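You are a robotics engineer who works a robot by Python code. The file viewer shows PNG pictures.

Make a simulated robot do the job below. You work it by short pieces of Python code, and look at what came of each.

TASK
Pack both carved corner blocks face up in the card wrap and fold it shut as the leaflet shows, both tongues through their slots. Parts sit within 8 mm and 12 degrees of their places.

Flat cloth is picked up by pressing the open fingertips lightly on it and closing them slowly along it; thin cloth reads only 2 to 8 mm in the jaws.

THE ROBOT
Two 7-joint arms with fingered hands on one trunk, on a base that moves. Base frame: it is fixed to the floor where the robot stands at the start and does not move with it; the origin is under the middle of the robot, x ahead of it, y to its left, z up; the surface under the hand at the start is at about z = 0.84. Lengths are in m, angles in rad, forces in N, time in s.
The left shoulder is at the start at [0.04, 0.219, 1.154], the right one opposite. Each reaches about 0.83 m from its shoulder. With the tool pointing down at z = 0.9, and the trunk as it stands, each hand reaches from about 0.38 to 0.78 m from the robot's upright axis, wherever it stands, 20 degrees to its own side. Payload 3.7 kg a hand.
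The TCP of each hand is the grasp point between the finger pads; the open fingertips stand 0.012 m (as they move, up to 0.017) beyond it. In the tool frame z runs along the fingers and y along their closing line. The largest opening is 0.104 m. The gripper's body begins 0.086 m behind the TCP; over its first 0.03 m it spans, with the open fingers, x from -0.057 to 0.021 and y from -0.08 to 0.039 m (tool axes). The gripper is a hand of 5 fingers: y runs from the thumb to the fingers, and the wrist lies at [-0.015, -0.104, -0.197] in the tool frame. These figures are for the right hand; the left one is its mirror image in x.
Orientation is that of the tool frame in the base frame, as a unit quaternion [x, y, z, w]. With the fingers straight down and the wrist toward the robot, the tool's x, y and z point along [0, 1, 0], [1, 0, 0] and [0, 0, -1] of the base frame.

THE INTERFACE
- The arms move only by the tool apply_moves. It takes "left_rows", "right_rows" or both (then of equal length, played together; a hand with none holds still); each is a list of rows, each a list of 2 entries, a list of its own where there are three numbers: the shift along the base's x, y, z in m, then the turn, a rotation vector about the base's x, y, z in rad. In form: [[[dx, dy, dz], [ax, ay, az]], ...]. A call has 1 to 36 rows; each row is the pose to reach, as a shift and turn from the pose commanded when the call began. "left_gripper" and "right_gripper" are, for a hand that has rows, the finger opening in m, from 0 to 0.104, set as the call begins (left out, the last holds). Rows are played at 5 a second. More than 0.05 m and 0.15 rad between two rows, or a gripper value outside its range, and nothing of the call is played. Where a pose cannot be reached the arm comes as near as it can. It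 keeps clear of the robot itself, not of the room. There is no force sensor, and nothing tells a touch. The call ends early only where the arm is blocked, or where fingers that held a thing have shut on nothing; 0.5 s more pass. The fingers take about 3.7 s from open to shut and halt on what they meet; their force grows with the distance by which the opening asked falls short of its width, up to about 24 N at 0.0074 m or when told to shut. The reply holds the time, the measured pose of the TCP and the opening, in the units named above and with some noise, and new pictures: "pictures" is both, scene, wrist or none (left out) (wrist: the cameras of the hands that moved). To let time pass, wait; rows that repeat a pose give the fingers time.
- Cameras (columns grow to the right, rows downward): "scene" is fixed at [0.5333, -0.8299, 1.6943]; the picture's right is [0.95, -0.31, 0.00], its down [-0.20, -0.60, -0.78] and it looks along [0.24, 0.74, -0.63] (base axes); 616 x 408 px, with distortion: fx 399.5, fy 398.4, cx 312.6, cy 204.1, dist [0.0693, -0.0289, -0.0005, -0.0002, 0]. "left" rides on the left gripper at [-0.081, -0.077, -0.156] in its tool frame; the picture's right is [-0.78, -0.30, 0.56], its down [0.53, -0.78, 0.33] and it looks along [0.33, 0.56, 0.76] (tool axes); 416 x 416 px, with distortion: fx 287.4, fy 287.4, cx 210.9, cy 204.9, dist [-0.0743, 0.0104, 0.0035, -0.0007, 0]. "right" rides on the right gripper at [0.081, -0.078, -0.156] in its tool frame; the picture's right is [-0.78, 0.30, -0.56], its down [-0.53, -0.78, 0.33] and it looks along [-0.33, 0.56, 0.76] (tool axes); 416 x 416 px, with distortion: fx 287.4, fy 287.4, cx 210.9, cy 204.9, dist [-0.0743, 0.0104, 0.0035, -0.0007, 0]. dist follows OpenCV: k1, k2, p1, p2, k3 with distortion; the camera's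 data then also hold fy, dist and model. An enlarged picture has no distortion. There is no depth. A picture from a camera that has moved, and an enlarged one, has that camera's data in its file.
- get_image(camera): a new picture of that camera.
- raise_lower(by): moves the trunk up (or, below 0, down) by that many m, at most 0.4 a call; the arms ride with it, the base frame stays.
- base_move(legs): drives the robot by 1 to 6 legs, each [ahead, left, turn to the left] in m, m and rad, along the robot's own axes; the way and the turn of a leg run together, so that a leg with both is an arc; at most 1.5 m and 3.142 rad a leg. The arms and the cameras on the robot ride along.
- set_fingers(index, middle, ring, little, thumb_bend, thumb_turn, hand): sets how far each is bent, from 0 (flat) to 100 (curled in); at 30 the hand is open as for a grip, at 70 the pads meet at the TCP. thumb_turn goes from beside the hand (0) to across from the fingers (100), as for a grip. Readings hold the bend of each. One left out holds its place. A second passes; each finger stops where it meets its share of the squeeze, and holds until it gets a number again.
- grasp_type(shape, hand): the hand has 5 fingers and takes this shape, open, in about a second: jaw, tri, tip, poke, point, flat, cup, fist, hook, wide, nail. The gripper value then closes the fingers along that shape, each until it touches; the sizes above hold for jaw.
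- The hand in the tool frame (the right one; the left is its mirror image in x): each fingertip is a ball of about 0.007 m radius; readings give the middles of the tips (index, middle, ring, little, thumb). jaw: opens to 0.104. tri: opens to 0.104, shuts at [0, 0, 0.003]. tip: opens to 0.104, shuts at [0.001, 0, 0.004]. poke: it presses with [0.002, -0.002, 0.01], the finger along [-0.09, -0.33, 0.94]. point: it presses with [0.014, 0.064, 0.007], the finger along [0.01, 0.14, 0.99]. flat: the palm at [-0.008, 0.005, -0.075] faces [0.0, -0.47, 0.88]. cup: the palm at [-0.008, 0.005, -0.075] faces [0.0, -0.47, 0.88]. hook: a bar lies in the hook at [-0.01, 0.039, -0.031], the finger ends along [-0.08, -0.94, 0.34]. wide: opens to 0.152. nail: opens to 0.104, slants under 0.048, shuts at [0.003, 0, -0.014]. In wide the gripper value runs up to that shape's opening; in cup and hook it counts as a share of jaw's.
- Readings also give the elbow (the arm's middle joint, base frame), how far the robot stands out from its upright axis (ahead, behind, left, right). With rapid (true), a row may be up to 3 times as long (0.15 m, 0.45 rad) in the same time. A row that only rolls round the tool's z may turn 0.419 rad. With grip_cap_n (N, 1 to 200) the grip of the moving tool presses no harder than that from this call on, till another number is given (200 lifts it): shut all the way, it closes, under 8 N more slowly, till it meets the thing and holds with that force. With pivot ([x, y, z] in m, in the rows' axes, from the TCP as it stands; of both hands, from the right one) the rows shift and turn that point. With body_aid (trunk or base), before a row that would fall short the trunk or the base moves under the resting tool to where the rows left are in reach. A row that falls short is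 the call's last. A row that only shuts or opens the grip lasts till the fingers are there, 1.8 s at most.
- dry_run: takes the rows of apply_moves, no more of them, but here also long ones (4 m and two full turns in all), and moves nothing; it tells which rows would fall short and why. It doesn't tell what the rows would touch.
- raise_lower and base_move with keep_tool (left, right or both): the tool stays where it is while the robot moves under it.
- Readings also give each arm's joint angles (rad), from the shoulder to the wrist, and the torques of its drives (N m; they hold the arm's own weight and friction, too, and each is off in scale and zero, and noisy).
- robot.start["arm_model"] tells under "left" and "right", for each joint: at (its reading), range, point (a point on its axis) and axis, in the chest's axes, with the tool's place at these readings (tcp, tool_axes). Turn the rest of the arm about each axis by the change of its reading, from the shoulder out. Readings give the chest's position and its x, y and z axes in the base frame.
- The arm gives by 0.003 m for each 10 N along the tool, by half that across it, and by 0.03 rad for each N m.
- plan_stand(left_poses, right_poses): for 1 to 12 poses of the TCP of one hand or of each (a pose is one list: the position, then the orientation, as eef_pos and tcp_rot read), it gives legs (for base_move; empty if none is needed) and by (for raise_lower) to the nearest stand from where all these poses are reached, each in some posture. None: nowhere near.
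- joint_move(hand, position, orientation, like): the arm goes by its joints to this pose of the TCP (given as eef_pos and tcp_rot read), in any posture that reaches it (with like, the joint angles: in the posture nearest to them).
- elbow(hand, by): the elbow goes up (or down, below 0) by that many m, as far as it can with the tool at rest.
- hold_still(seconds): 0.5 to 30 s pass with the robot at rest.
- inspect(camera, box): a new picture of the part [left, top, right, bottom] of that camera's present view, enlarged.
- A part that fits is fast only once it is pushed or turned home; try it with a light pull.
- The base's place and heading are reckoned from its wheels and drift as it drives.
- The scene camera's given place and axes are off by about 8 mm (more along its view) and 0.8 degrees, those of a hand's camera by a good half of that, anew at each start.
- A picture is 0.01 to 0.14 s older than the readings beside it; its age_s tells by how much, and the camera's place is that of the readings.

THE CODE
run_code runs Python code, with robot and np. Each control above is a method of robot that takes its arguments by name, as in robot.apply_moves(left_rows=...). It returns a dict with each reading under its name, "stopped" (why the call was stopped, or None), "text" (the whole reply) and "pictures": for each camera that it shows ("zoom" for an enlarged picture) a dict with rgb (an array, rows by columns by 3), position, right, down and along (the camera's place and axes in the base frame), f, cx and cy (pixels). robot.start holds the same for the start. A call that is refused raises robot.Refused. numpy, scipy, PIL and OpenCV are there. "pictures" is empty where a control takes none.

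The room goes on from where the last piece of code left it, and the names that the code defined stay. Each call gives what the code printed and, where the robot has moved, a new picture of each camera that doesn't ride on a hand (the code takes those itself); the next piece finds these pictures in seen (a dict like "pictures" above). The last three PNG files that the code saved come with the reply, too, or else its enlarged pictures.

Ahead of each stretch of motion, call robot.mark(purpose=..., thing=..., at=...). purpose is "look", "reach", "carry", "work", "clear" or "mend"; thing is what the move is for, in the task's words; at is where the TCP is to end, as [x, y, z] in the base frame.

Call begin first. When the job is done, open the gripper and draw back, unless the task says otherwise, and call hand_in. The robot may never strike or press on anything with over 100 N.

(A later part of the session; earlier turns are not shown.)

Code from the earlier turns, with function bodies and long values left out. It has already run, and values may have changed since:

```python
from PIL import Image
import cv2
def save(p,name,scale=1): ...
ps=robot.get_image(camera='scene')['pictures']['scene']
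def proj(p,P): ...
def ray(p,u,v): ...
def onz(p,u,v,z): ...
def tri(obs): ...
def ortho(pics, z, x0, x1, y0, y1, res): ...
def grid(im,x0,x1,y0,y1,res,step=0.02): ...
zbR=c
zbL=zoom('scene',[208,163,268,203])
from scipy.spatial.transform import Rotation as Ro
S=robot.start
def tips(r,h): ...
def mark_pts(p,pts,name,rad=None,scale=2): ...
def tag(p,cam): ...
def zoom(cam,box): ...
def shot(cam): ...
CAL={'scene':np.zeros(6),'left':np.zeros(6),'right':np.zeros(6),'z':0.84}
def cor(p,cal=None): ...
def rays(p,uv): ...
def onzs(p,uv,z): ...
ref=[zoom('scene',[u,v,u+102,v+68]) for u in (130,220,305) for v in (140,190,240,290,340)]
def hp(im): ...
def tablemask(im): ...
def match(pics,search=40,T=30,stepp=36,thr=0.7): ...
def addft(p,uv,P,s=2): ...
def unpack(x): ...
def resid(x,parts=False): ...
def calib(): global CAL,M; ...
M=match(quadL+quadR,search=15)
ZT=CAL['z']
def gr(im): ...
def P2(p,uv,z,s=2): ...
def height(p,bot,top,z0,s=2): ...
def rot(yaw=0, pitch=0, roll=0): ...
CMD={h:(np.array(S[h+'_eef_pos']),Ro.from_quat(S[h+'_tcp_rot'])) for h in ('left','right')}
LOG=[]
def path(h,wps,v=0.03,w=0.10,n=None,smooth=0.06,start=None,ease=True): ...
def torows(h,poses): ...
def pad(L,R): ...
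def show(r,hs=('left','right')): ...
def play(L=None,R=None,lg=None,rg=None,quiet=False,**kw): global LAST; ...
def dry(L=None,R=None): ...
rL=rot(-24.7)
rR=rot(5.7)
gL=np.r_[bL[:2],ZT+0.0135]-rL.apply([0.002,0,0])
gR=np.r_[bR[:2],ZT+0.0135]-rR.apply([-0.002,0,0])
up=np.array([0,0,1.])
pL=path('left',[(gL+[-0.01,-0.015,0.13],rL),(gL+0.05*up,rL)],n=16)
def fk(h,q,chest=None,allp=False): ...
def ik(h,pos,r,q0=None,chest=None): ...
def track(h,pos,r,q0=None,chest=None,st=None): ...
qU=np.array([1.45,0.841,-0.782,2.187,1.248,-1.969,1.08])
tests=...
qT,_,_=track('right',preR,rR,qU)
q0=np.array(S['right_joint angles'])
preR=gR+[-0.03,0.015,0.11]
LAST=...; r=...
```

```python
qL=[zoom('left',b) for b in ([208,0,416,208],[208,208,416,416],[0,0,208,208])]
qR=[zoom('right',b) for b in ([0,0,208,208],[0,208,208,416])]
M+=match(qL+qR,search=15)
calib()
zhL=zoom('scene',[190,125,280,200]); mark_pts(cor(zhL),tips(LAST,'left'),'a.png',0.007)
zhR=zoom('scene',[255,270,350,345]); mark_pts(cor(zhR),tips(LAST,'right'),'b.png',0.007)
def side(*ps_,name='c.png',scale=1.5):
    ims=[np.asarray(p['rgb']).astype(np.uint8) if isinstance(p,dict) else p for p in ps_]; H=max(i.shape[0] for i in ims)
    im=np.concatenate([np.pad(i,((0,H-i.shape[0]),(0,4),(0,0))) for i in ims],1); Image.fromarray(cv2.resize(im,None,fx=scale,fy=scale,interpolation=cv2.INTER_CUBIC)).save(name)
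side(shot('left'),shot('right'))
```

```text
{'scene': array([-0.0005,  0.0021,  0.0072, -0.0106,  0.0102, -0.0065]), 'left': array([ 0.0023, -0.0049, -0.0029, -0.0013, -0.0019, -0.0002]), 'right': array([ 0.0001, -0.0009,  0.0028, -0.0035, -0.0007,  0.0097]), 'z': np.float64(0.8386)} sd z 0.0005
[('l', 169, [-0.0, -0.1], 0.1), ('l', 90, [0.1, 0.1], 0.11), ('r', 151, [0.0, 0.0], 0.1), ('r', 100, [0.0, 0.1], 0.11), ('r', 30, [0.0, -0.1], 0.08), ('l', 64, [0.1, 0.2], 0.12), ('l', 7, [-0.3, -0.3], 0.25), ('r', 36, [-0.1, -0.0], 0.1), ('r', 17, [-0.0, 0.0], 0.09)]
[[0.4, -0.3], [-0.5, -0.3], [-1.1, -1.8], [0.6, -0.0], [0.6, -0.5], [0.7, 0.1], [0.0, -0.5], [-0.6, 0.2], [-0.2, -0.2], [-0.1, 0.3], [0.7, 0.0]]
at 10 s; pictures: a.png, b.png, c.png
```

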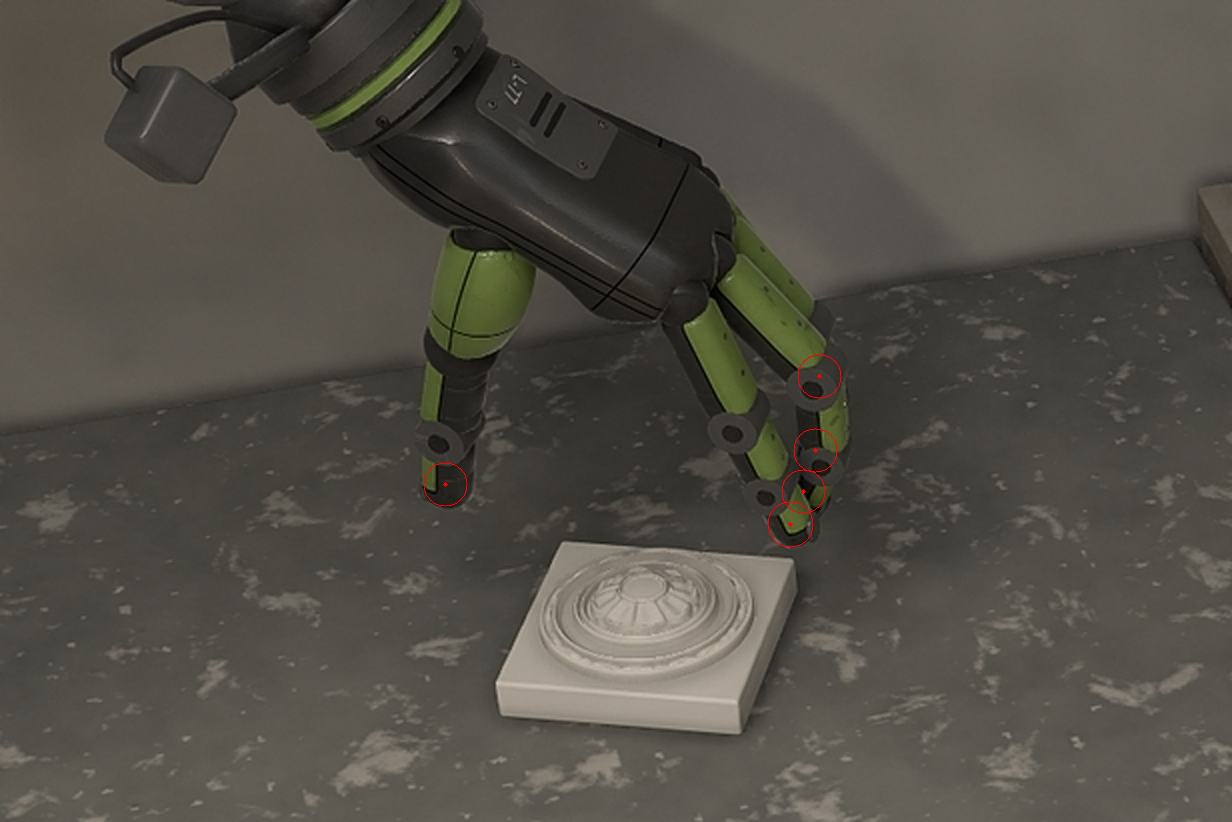

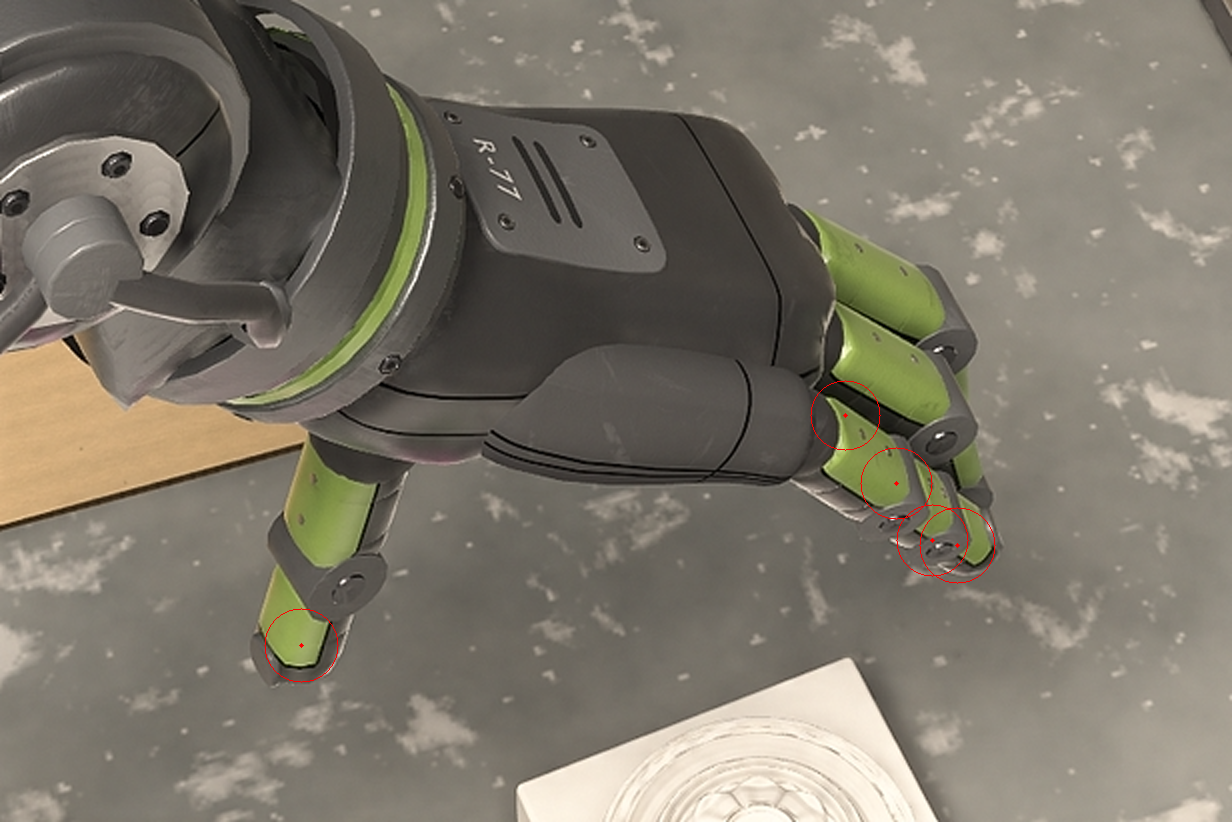

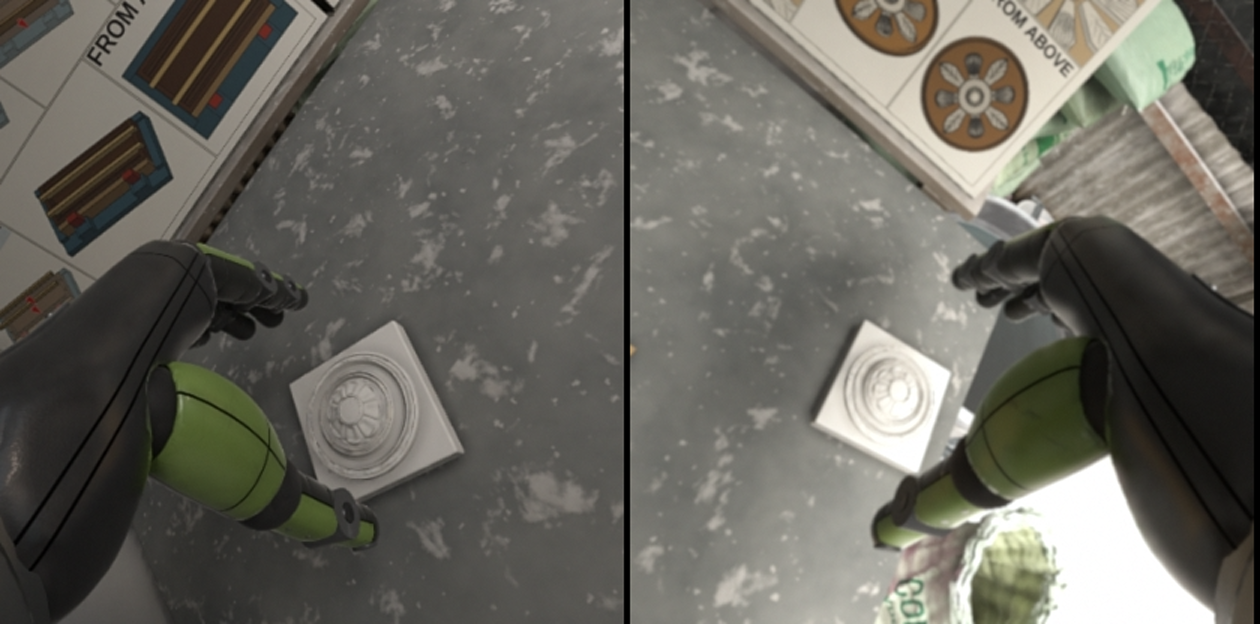

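```python
ZT=float(CAL['z'])
cR=np.array([P2(zbR,uv,ZT+0.0128) for uv in [(281,272),(703,108),(908,497),(469,682)]])
cL=np.array([P2(zbL,uv,ZT+0.0128) for uv in [(457,235),(891,267),(787,537),(331,501)]])
bR=cR.mean(0); bL=cL.mean(0); print(bR,bL)
def meas(h,r=None):
    r=r or LAST; return np.array(r[h+'_eef_pos']),Ro.from_quat(r[h+'_tcp_rot'])
def sync(*hs):
    for h in hs: CMD[h]=(meas(h)[0],CMD[h][1])
sync('left','right')
gL=np.r_[bL[:2],ZT+0.0140]-rL.apply([0.002,0,0]); gR=np.r_[bR[:2],ZT+0.0140]-rR.apply([-0.002,0,0])
robot.mark(purpose='reach',thing='both corner blocks',at=gR.tolist())
r=play(L=path('left',[(gL+0.025*up,rL),(gL,rL)],n=10),R=path('right',[(gR+0.04*up,rR),(gR,rR)],n=10),rg=0.096)
print(tips(r,'left'),tips(r,'right'),r['left_joint torques'],r['right_joint torques'])
side(zoom('left',[130,150,380,400]),zoom('right',[40,150,290,400]))
```

```text
[ 0.7039 -0.365   0.8514] [0.6504 0.3249 0.8514]
left t 12.7 [0.651  0.3236 0.8522] err mm [ 1.4  0.5 -0.4] deg [-0.3  0.2  0.1] w 0.0949 q [1.216, 0.759, -1.236, 1.005, 1.484, -0.88, -0.283]
right t 12.7 [ 0.7032 -0.3628  0.8546] err mm [-0.5  0.2  2. ] deg [-0.1 -0.1  0.1] w 0.0948 q [1.168, 0.529, -0.812, 0.658, 1.019, -0.956, -0.145]
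[[0.6985 0.2952 0.8479]
 [0.7061 0.3106 0.8486]
 [0.7133 0.3261 0.8525]
 [0.719  0.3399 0.8705]
 [0.6002 0.3466 0.8491]] [[ 0.7579 -0.3519  0.8505]
 [ 0.7593 -0.3684  0.8504]
 [ 0.7605 -0.3838  0.8545]
 [ 0.7595 -0.4008  0.8701]
 [ 0.6472 -0.3683  0.8513]] [14.77, 4.21, 4.57, 3.62, 0.12, 0.69, 0.12] [12.37, 1.42, 1.97, 4.19, 0.1, 0.99, -0.06]
at 13 s; pictures: scene, c.png
```

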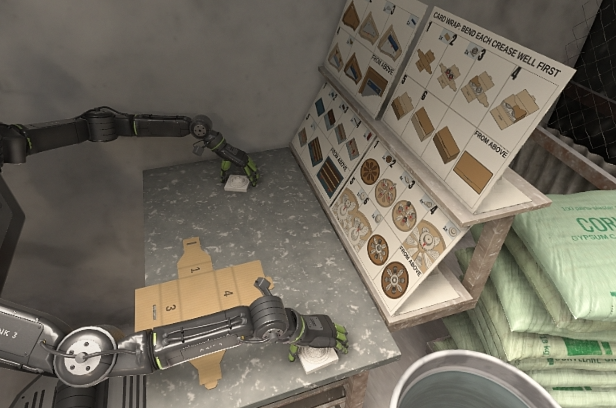

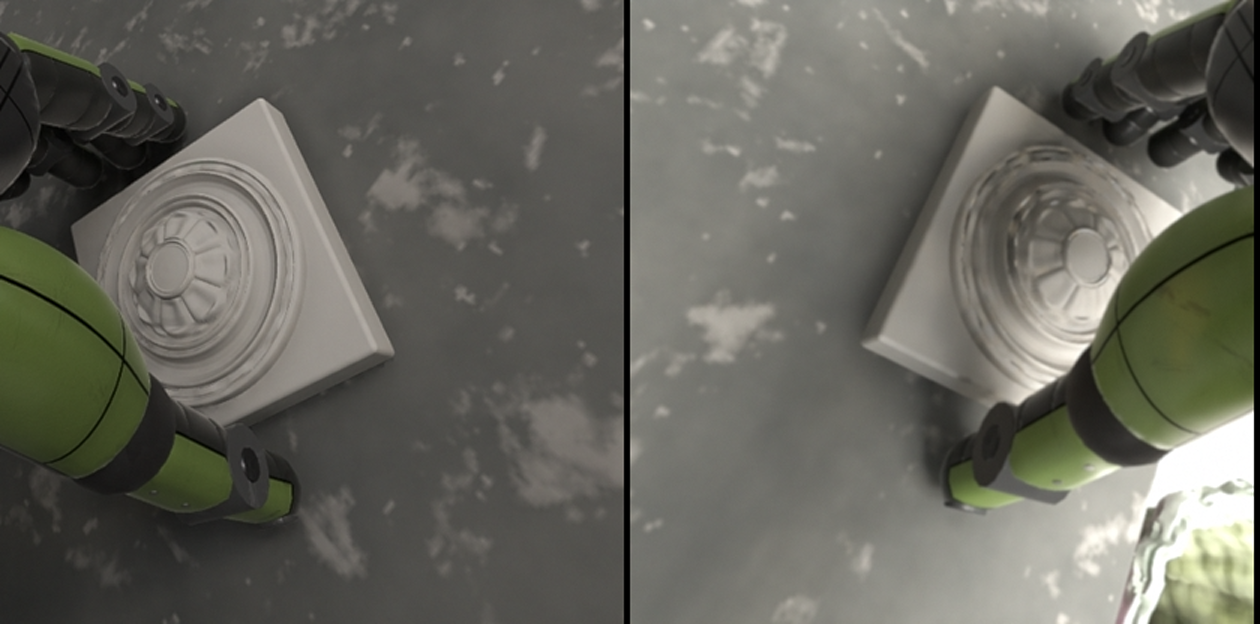

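```python
r=play(L=[CMD['left']]*5,R=[(gR-0.0022*up,rR)]*5,lg=0.064,rg=0.064,grip_cap_n=12)
print(r['left_fingertips'],r['right_fingertips'],r['left_bend'],r['right_bend'])
gzL=zoom('left',[130,150,380,400]); gzR=zoom('right',[40,150,290,400]); side(gzL,gzR)
```

```text
left t 13.9 [0.6511 0.3237 0.8524] err mm [ 1.5  0.6 -0.2] deg [-0.3  0.2  0.1] w 0.0756 q [1.216, 0.759, -1.236, 1.004, 1.484, -0.88, -0.284]
right t 13.9 [ 0.7024 -0.3627  0.8509] err mm [-1.3  0.3  0.5] deg [-0.1  0.1  0.1] w 0.0752 q [1.164, 0.527, -0.812, 0.656, 1.019, -0.955, -0.145]
[[-0.0055, 0.0444, 0.004], [0.0107, 0.0433, 0.0039], [0.028, 0.0432, 0.0], [0.0429, 0.0433, -0.0129], [-0.0007, -0.0436, 0.0032]] [[0.0059, 0.0438, 0.0038], [-0.011, 0.0437, 0.0035], [-0.0277, 0.044, 0.0001], [-0.0419, 0.038, -0.0107], [0.0014, -0.0445, 0.003]] [41.0, 41.0, 42.0, 45.0, 41.0, 99.0] [42.0, 42.0, 42.0, 46.0, 41.0, 99.0]
at 14 s; pictures: scene, c.png
```

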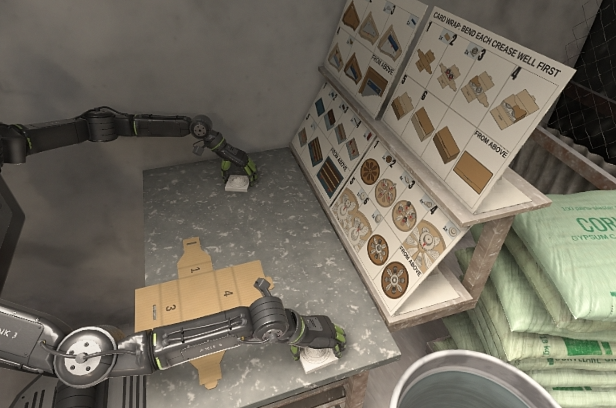

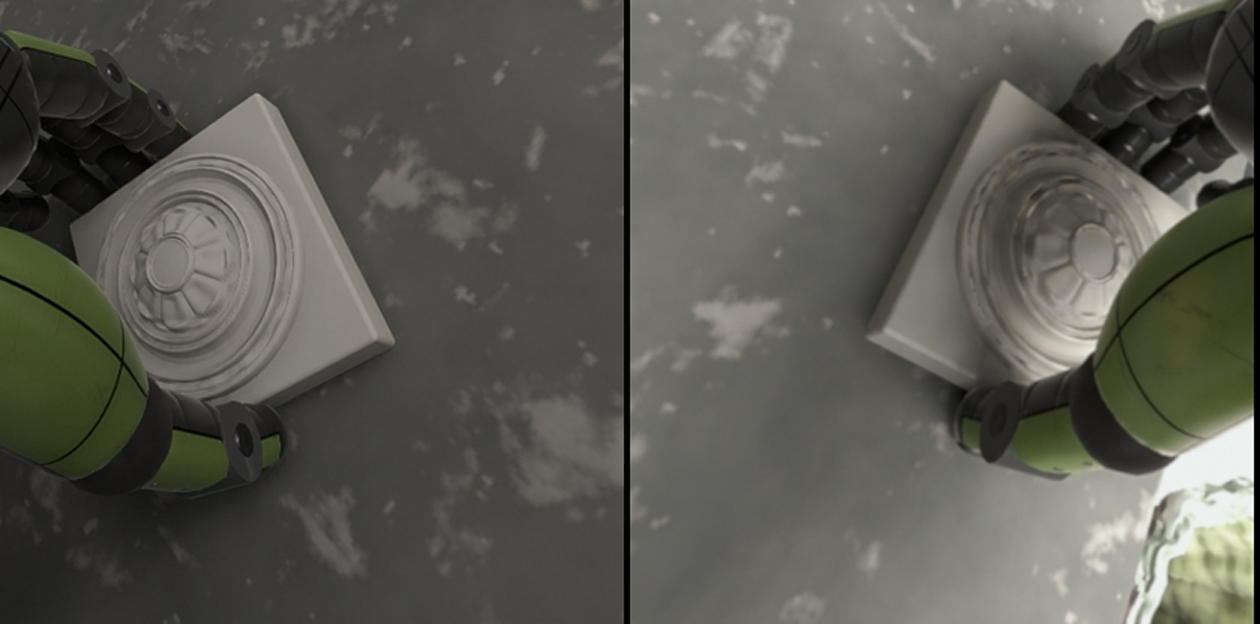

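```python
def blockpose(p,uvfar,uvnear,sgn,z,s=1.5):
    a=P2(p,uvfar,z,s); b=P2(p,uvnear,z,s); d=a-b; n=np.array([-d[1],d[0],0])/np.linalg.norm(d)*sgn
    return (a+b)/2+n*0.0385,np.degrees(np.arctan2(d[1],d[0])),np.linalg.norm(d)
BL=blockpose(gzL,(259,93),(381,337),1,ZT+0.0128); BR=blockpose(gzR,(375,81),(254,329),-1,ZT+0.0128); print(BL,BR)
inL=meas('left')[1].inv().apply(BL[0]-meas('left')[0]); inR=meas('right')[1].inv().apply(BR[0]-meas('right')[0]); print(inL,inR)
old={'scene':np.array([-0.0027,0.0008,0.0092,-0.0114,0.0114,-0.0053])}
def conv(u,v):
    P=np.array([0.30+u*0.0004,0.11-v*0.0004,0.8429]); uv=proj(cor(ref[0],old),P); return onz(cor(ref[0]),*uv,ZT+0.002)
cs=np.array([conv(42,401),conv(854.5,397),conv(857,838),conv(44,842.5)]); print(cs)
ax=(cs[1]-cs[0]+cs[2]-cs[3]); WYAW=np.degrees(np.arctan2(ax[1],ax[0])); WC=conv(423,620); print(WC,WYAW,np.linalg.norm(cs[1]-cs[0]),np.linalg.norm(cs[1]-cs[2]))
RW=Ro.from_euler('z',WYAW,degrees=True)
rL2=rot(-24.7+WYAW-BL[1]); rR2=rot(5.7+WYAW-BR[1])
dL=WC+RW.apply([0,0.0415,0.0128])-rL2.apply(inL); dR=WC+RW.apply([0,-0.0415,0.0128])-rR2.apply(inR); print(dL,dR)
robot.mark(purpose='carry',thing='both corner blocks',at=dR.tolist())
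cl=CMD['left'][0]; cr=CMD['right'][0]
r=play(L=path('left',[(cl+0.04*up,rL),(np.array([0.555,0.11,0.905]),rot(-11))],n=15),R=path('right',[(cr+0.04*up,rR),(dR+[0.02,-0.015,0.045],rR2),(dR+0.015*up,rR2)],n=15))
side(zoom('left',[130,150,380,400]),zoom('right',[40,150,290,400]))
```

```text
(array([0.6508, 0.3233, 0.8514]), np.float64(-23.165356392550542), np.float64(0.0770730489139907)) (array([ 0.7037, -0.3652,  0.8514]), np.float64(4.3418216554372195), np.float64(0.07746162569179521))
[-0.0005 -0.0001  0.001 ] [-0.0026  0.001  -0.0005]
[[ 0.3163 -0.0503  0.8406]
 [ 0.6425 -0.048   0.8406]
 [ 0.6438 -0.2252  0.8406]
 [ 0.3175 -0.2277  0.8406]]
[ 0.4694 -0.138   0.8406] 0.41696122130261 0.32619582674532405 0.17715440126663998
[ 0.4692 -0.096   0.8544] [ 0.4686 -0.1769  0.8529]
left t 17.7 [0.5545 0.1096 0.9048] err mm [-0.5 -0.4 -0.2] deg [-0.1 -0.1 -0.2] w 0.0759 q [1.314, 0.646, -1.388, 1.745, 0.859, -1.227, 0.955]
right t 17.7 [ 0.4683 -0.1764  0.8709] err mm [-0.3  0.5  3. ] deg [ 0.2 -0.1  0.2] w 0.0753 q [0.808, 0.822, -0.962, 2.124, 0.588, -1.477, 1.012]
at 18 s; pictures: scene, c.png
```

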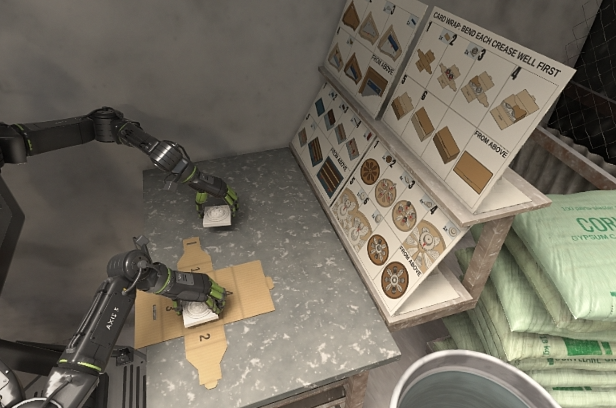

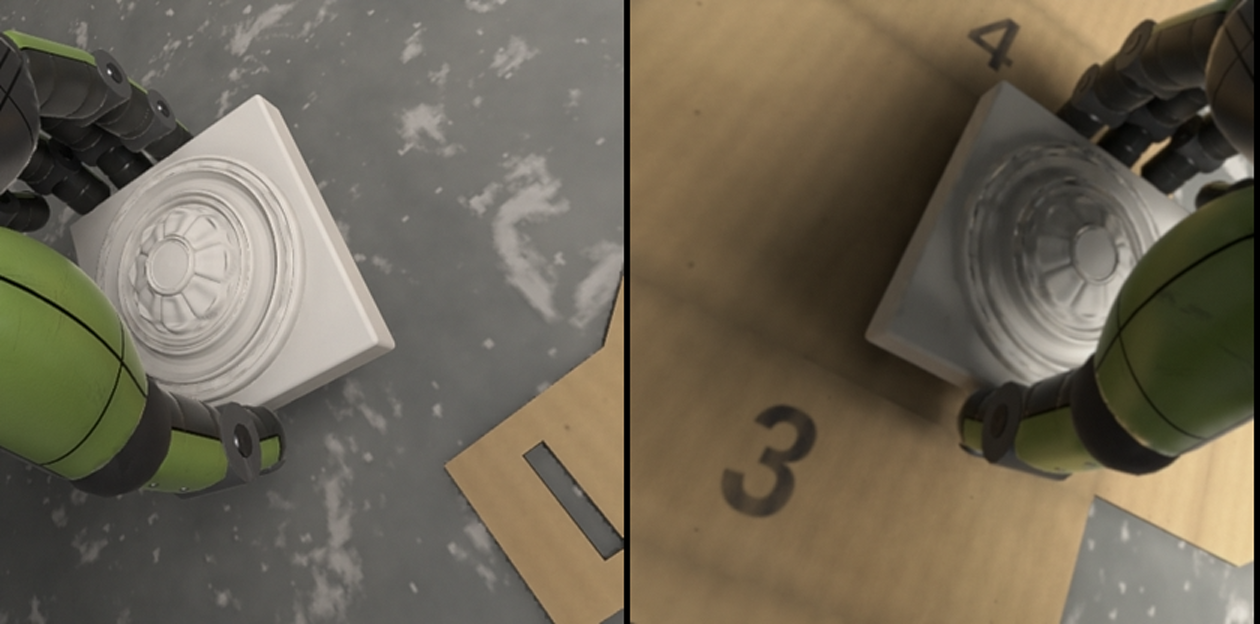

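```python
G={1:dict(dir=[0,1,0],o=0.0885,h=0.038,w=0.045,top=[(0,.045),(.0205,.045),(.0553,.023),(.1105,.023)],slot=(.0842,.091,.0139)),
   2:dict(dir=[0,-1,0],o=0.0885,h=0.0417,w=0.045,top=[(0,.045),(.0198,.045),(.0547,.023),(.0887,.023)],tongue=[(0,.0133),(.009,.0133),(.016,.0072)]),
   3:dict(dir=[-1,0,0],o=0.0475,h=0.045,w=0.0885,top=[(0,.0885),(.060,.0885)],slot=(.0122,.019,.023)),
   4:dict(dir=[1,0,0],o=0.0475,h=0.048,w=0.0885,top=[(0,.0885),(.0785,.0885)],tongue=[(0,.0223),(.009,.0223),(.016,.0162)])}
ANG={1:[0,0,0],2:[0,0,0],3:[0,0,0],4:[0,0,0]}; WP=[WC[0],WC[1],WYAW]
def fpt(k,part,s,lat=0,n=0,ang=None,wp=None):
    # part 0 wall,1 top,2 tongue; s along it; lat sideways; n off the mid-plane toward the inner face
    g=G[k]; a=np.radians(np.cumsum(ANG[k] if ang is None else ang)); wp=WP if wp is None else wp
    Ls=[g['h'],g['top'][-1][0]]; o=g['o']; z=0
    for i in range(part): o+=Ls[i]*np.cos(a[i]); z+=Ls[i]*np.sin(a[i])
    o+=s*np.cos(a[part])-n*np.sin(a[part]); z+=s*np.sin(a[part])+n*np.cos(a[part])
    d=np.array(g['dir'],float); e=np.abs(np.cross(d,up)); v=d*o+e*lat; c,s_=np.cos(np.radians(wp[2])),np.sin(np.radians(wp[2]))
    return np.array([wp[0]+c*v[0]-s_*v[1],wp[1]+s_*v[0]+c*v[1],ZT+0.001+z])
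def polys(ks=(1,2,3,4),n=0.001):
    out=[]
    for k in ks:
        g=G[k]
        def P(part,pts): return np.array([fpt(k,part,s,l,n) for s,l in pts]+[fpt(k,part,s,-l,n) for s,l in pts[::-1]])
        out+= [P(0,[(0,g['w']),(g['h'],g['w'])]),P(1,g['top'])]
        if 'slot' in g: out.append(P(1,[(g['slot'][0],g['slot'][2]),(g['slot'][1],g['slot'][2])]))
        else: out.append(P(2,g['tongue']))
    return out
def over(p,ks=(1,2,3,4),scale=2,n=0.001,pts=(),gain=None,ft=True):
    pc=cor(p); im=np.asarray(p['rgb']).astype(np.uint8)
    if gain: im=(255*(im/255.)**gain).astype(np.uint8)
    im=cv2.resize(im,None,fx=scale,fy=scale,interpolation=cv2.INTER_CUBIC)
    for pl_ in polys(ks,n):
        if ((pl_-pc['position'])@pc['along']).min()<0.03: continue
        uv=((proj(pc,pl_)+0.5)*scale-0.5); cv2.polylines(im,[(uv*16).astype(np.int32)],True,(0,200,255),1,cv2.LINE_AA,4)
    for P in list(pts)+([*tips(LAST,'left')[[0,4]],*tips(LAST,'right')[[0,4]]] if ft else []):
        d=(P-pc['position'])@pc['along']
        if d<0.03: continue
        uv=((proj(pc,P)+0.5)*scale-0.5)
        if np.abs(uv).max()<1e4: cv2.circle(im,tuple(int(round(x)) for x in uv),2,(255,0,0),-1)
    return im
def sv(im,name): Image.fromarray(im).save(name)
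sv(over(zoom('scene',[120,230,300,400])),'a.png')
zs1=zoom('left',[300,310,400,410]); side(over(zs1),over(zoom('right',[0,0,416,416])),name='b.png',scale=1)
save(zoom('scene',[455,168,480,188]),'c.png',2)
```

```text
at 18 s; pictures: a.png, b.png, c.png
```

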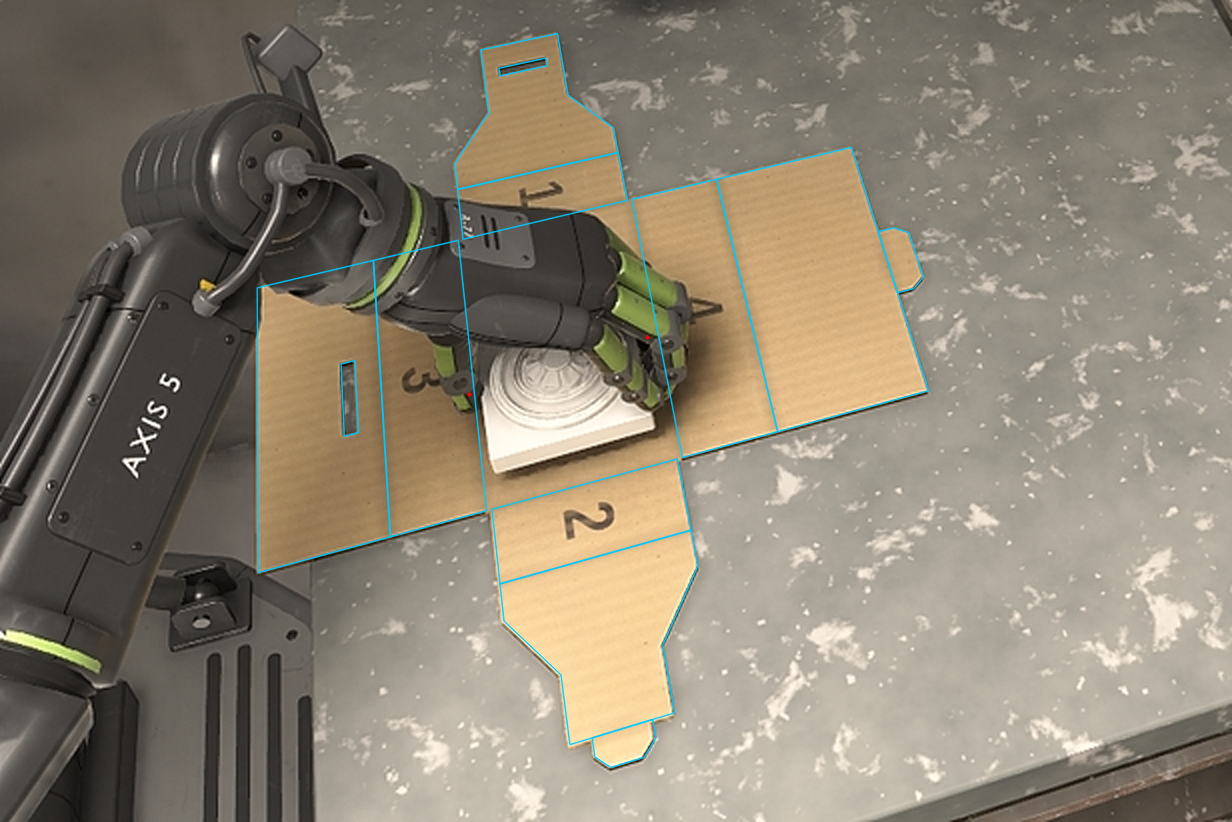

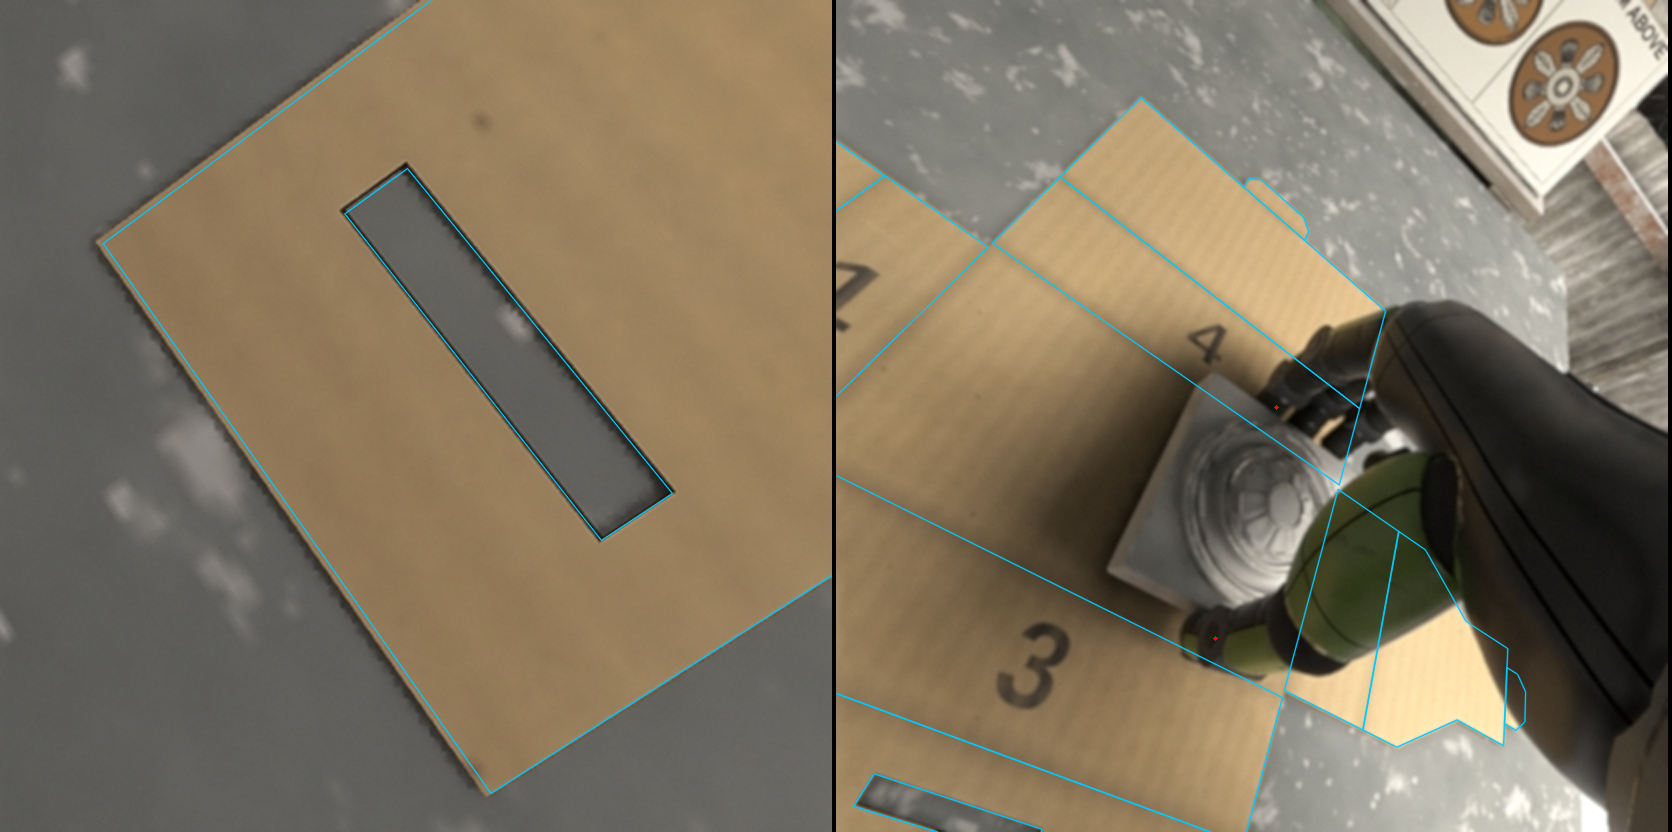

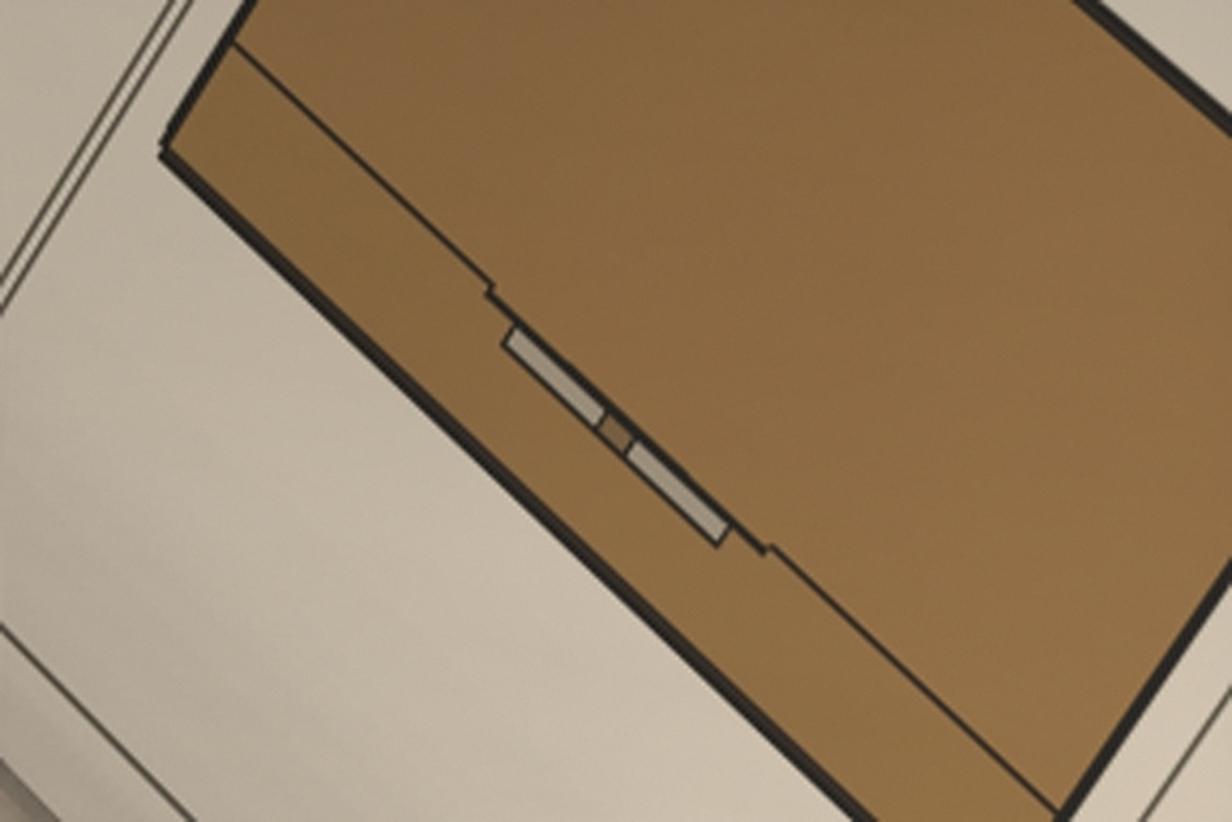

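```python
robot.mark(purpose='carry',thing='right corner block',at=dR.tolist())
r=play(R=path('right',[(dR+[0,-0.0005,-0.0012],rR2)],n=5))
print(r['right_joint torques'],LOG[-2]['right_joint torques'])
if meas('right')[0][2]<dR[2]+0.0012:
    robot.mark(purpose='clear',thing='right corner block',at=(dR+0.05*up).tolist())
    r=play(R=[CMD['right']]*2,rg=0.092)
def blk(c,yaw=None,z=0.0148):
    R=Ro.from_euler('z',WP[2] if yaw is None else yaw,degrees=True); return [np.r_[c[:2],ZT+z]+R.apply([a*0.0385,b*0.0385,0]) for a,b in ((1,1),(1,-1),(-1,-1),(-1,1))]
def places(): 
    R=Ro.from_euler('z',WP[2],degrees=True); c=np.r_[WP[:2],0]; return blk(c+R.apply([0,0.0417,0]))+blk(c+R.apply([0,-0.0417,0]))
sv(over(zoom('scene',[150,270,250,340]),pts=places()),'a.png')
```

```text
right t 19.2 [ 0.4677 -0.1767  0.8545] err mm [-0.9  0.7  2.8] deg [ 0.1 -0.1  0.2] w 0.0752 q [0.777, 0.822, -0.974, 2.108, 0.555, -1.442, 1.016]
[6.72, 1.86, 2.99, 2.96, -0.61, 0.38, -0.05] [8.02, 2.36, 4.01, 3.26, -0.82, 0.73, -0.07]
at 19 s; pictures: scene, a.png
```

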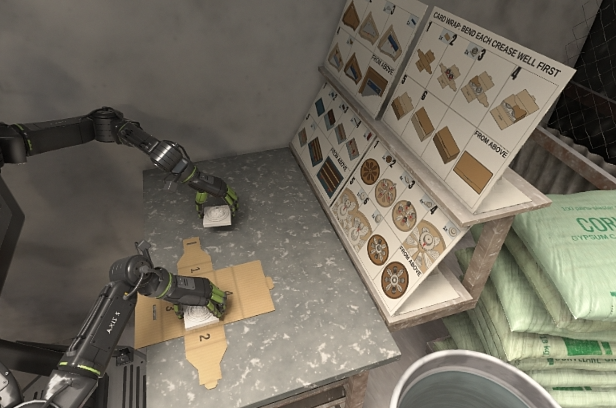

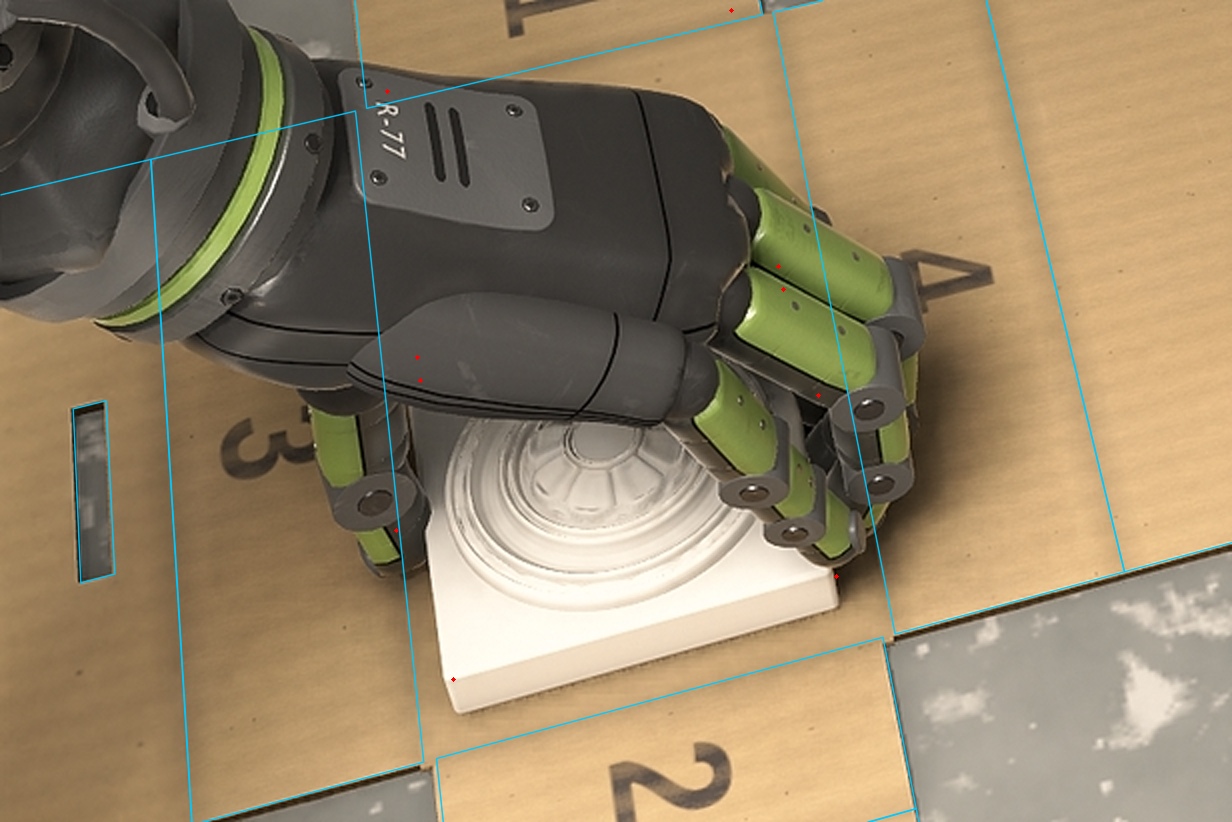

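```python
robot.mark(purpose='clear',thing='right corner block',at=(dR+0.05*up).tolist())
r=play(R=[(CMD['right'][0]-0.0008*up,rR2)]*2,rg=0.092)
T2=fpt(2,2,0); print(T2)
r90=rot(90+WYAW)
pR=path('right',[(dR+0.045*up,rR2),(dR+[0,-0.06,0.06],rot(25)),(T2+[0,0.0,0.05],r90)],n=19)
pL=[CMD['left']]*6+path('left',[(dL+[0.015,0.03,0.045],rL2),(dL+0.02*up,rL2)],n=13)
robot.mark(purpose='carry',thing='left corner block',at=dL.tolist())
r=play(L=pL,R=pR)
sv(over(zoom('scene',[140,240,280,340]),pts=places()),'a.png')
side(over(zoom('left',[0,0,416,416]),pts=places()),over(zoom('right',[0,0,416,416]),pts=places()),name='b.png',scale=1)
```

```text
right t 20.7 [ 0.4676 -0.1768  0.8541] err mm [-1.   0.6  3.2] deg [ 0.1 -0.4  0.2] w 0.0941 q [0.773, 0.824, -0.976, 2.11, 0.546, -1.436, 1.018]
[ 0.471  -0.3569  0.8396]
left t 25.6 [ 0.4699 -0.0947  0.874 ] err mm [ 0.7  1.3 -0.4] deg [-0.2  0.  -0.2] w 0.0735 q [1.265, 0.059, -1.504, 1.646, 0.62, -1.602, 1.511]
right t 25.6 [ 0.4702 -0.3559  0.8922] err mm [-0.8  1.   2.6] deg [-0.   0.2  0. ] w 0.0926 q [0.951, 1.019, -0.799, 1.311, 1.847, -1.595, -1.382]
at 26 s; pictures: scene, a.png, b.png
```

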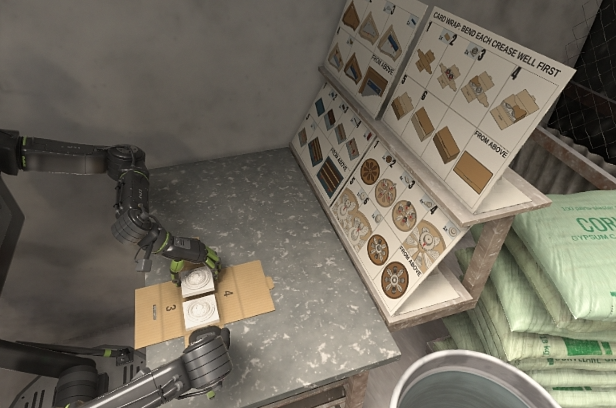

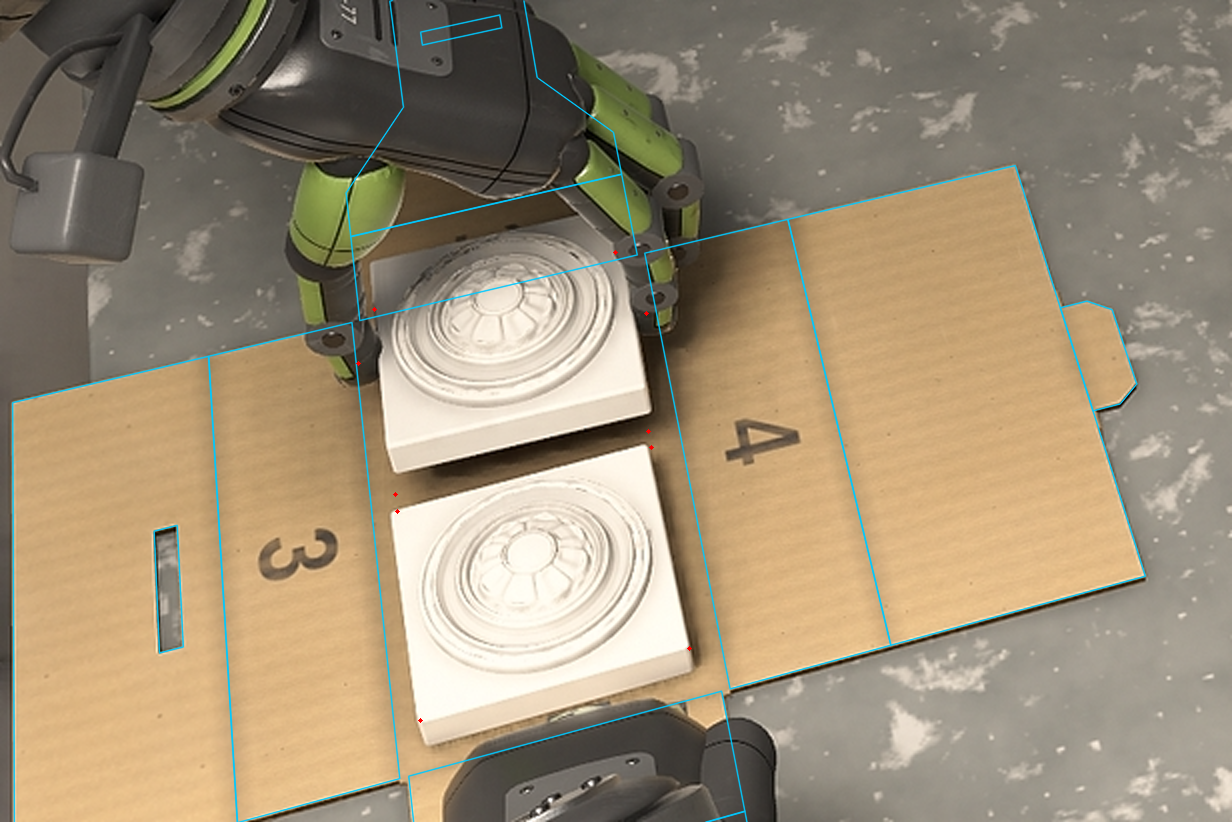

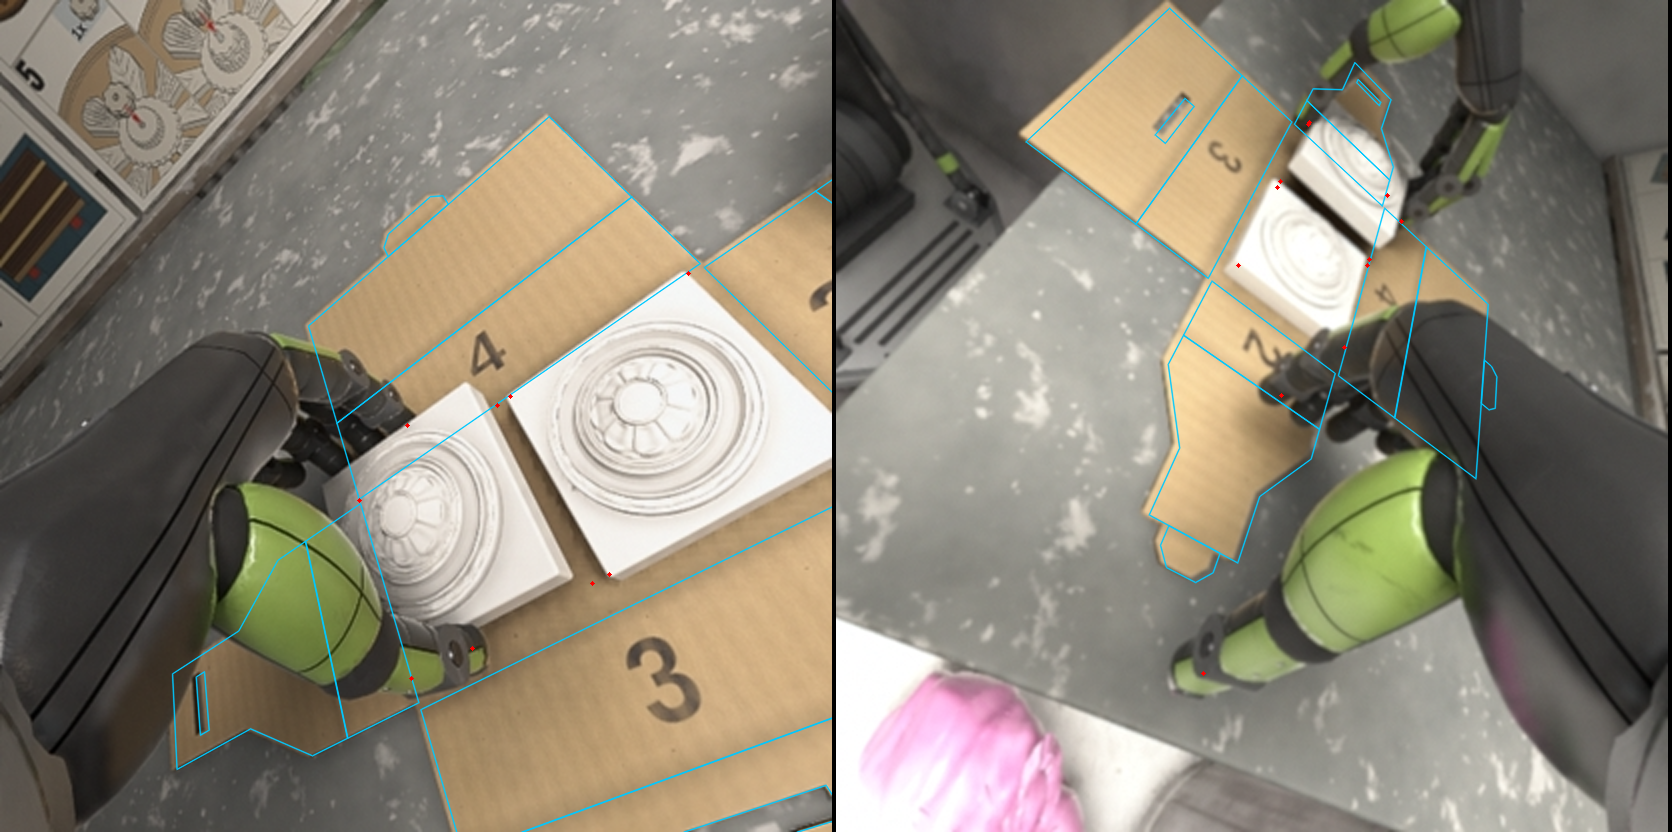

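```python
g2=zoom('left',[130,150,380,400]); side(gzL,g2); print(LAST['left_fingertips'])
pm,rm=meas('left'); c=pm+rm.apply(inL)
sv(over(zoom('scene',[160,250,235,305]),pts=blk(c,z=c[2]-ZT)+blk(c,z=c[2]-ZT-0.0128)),'a.png')
```

```text
[[-0.0055, 0.0442, 0.0044], [0.0107, 0.0433, 0.0039], [0.0276, 0.044, 0.0009], [0.0429, 0.0433, -0.0129], [-0.0013, -0.0437, 0.003]]
at 26 s; pictures: c.png, a.png
```

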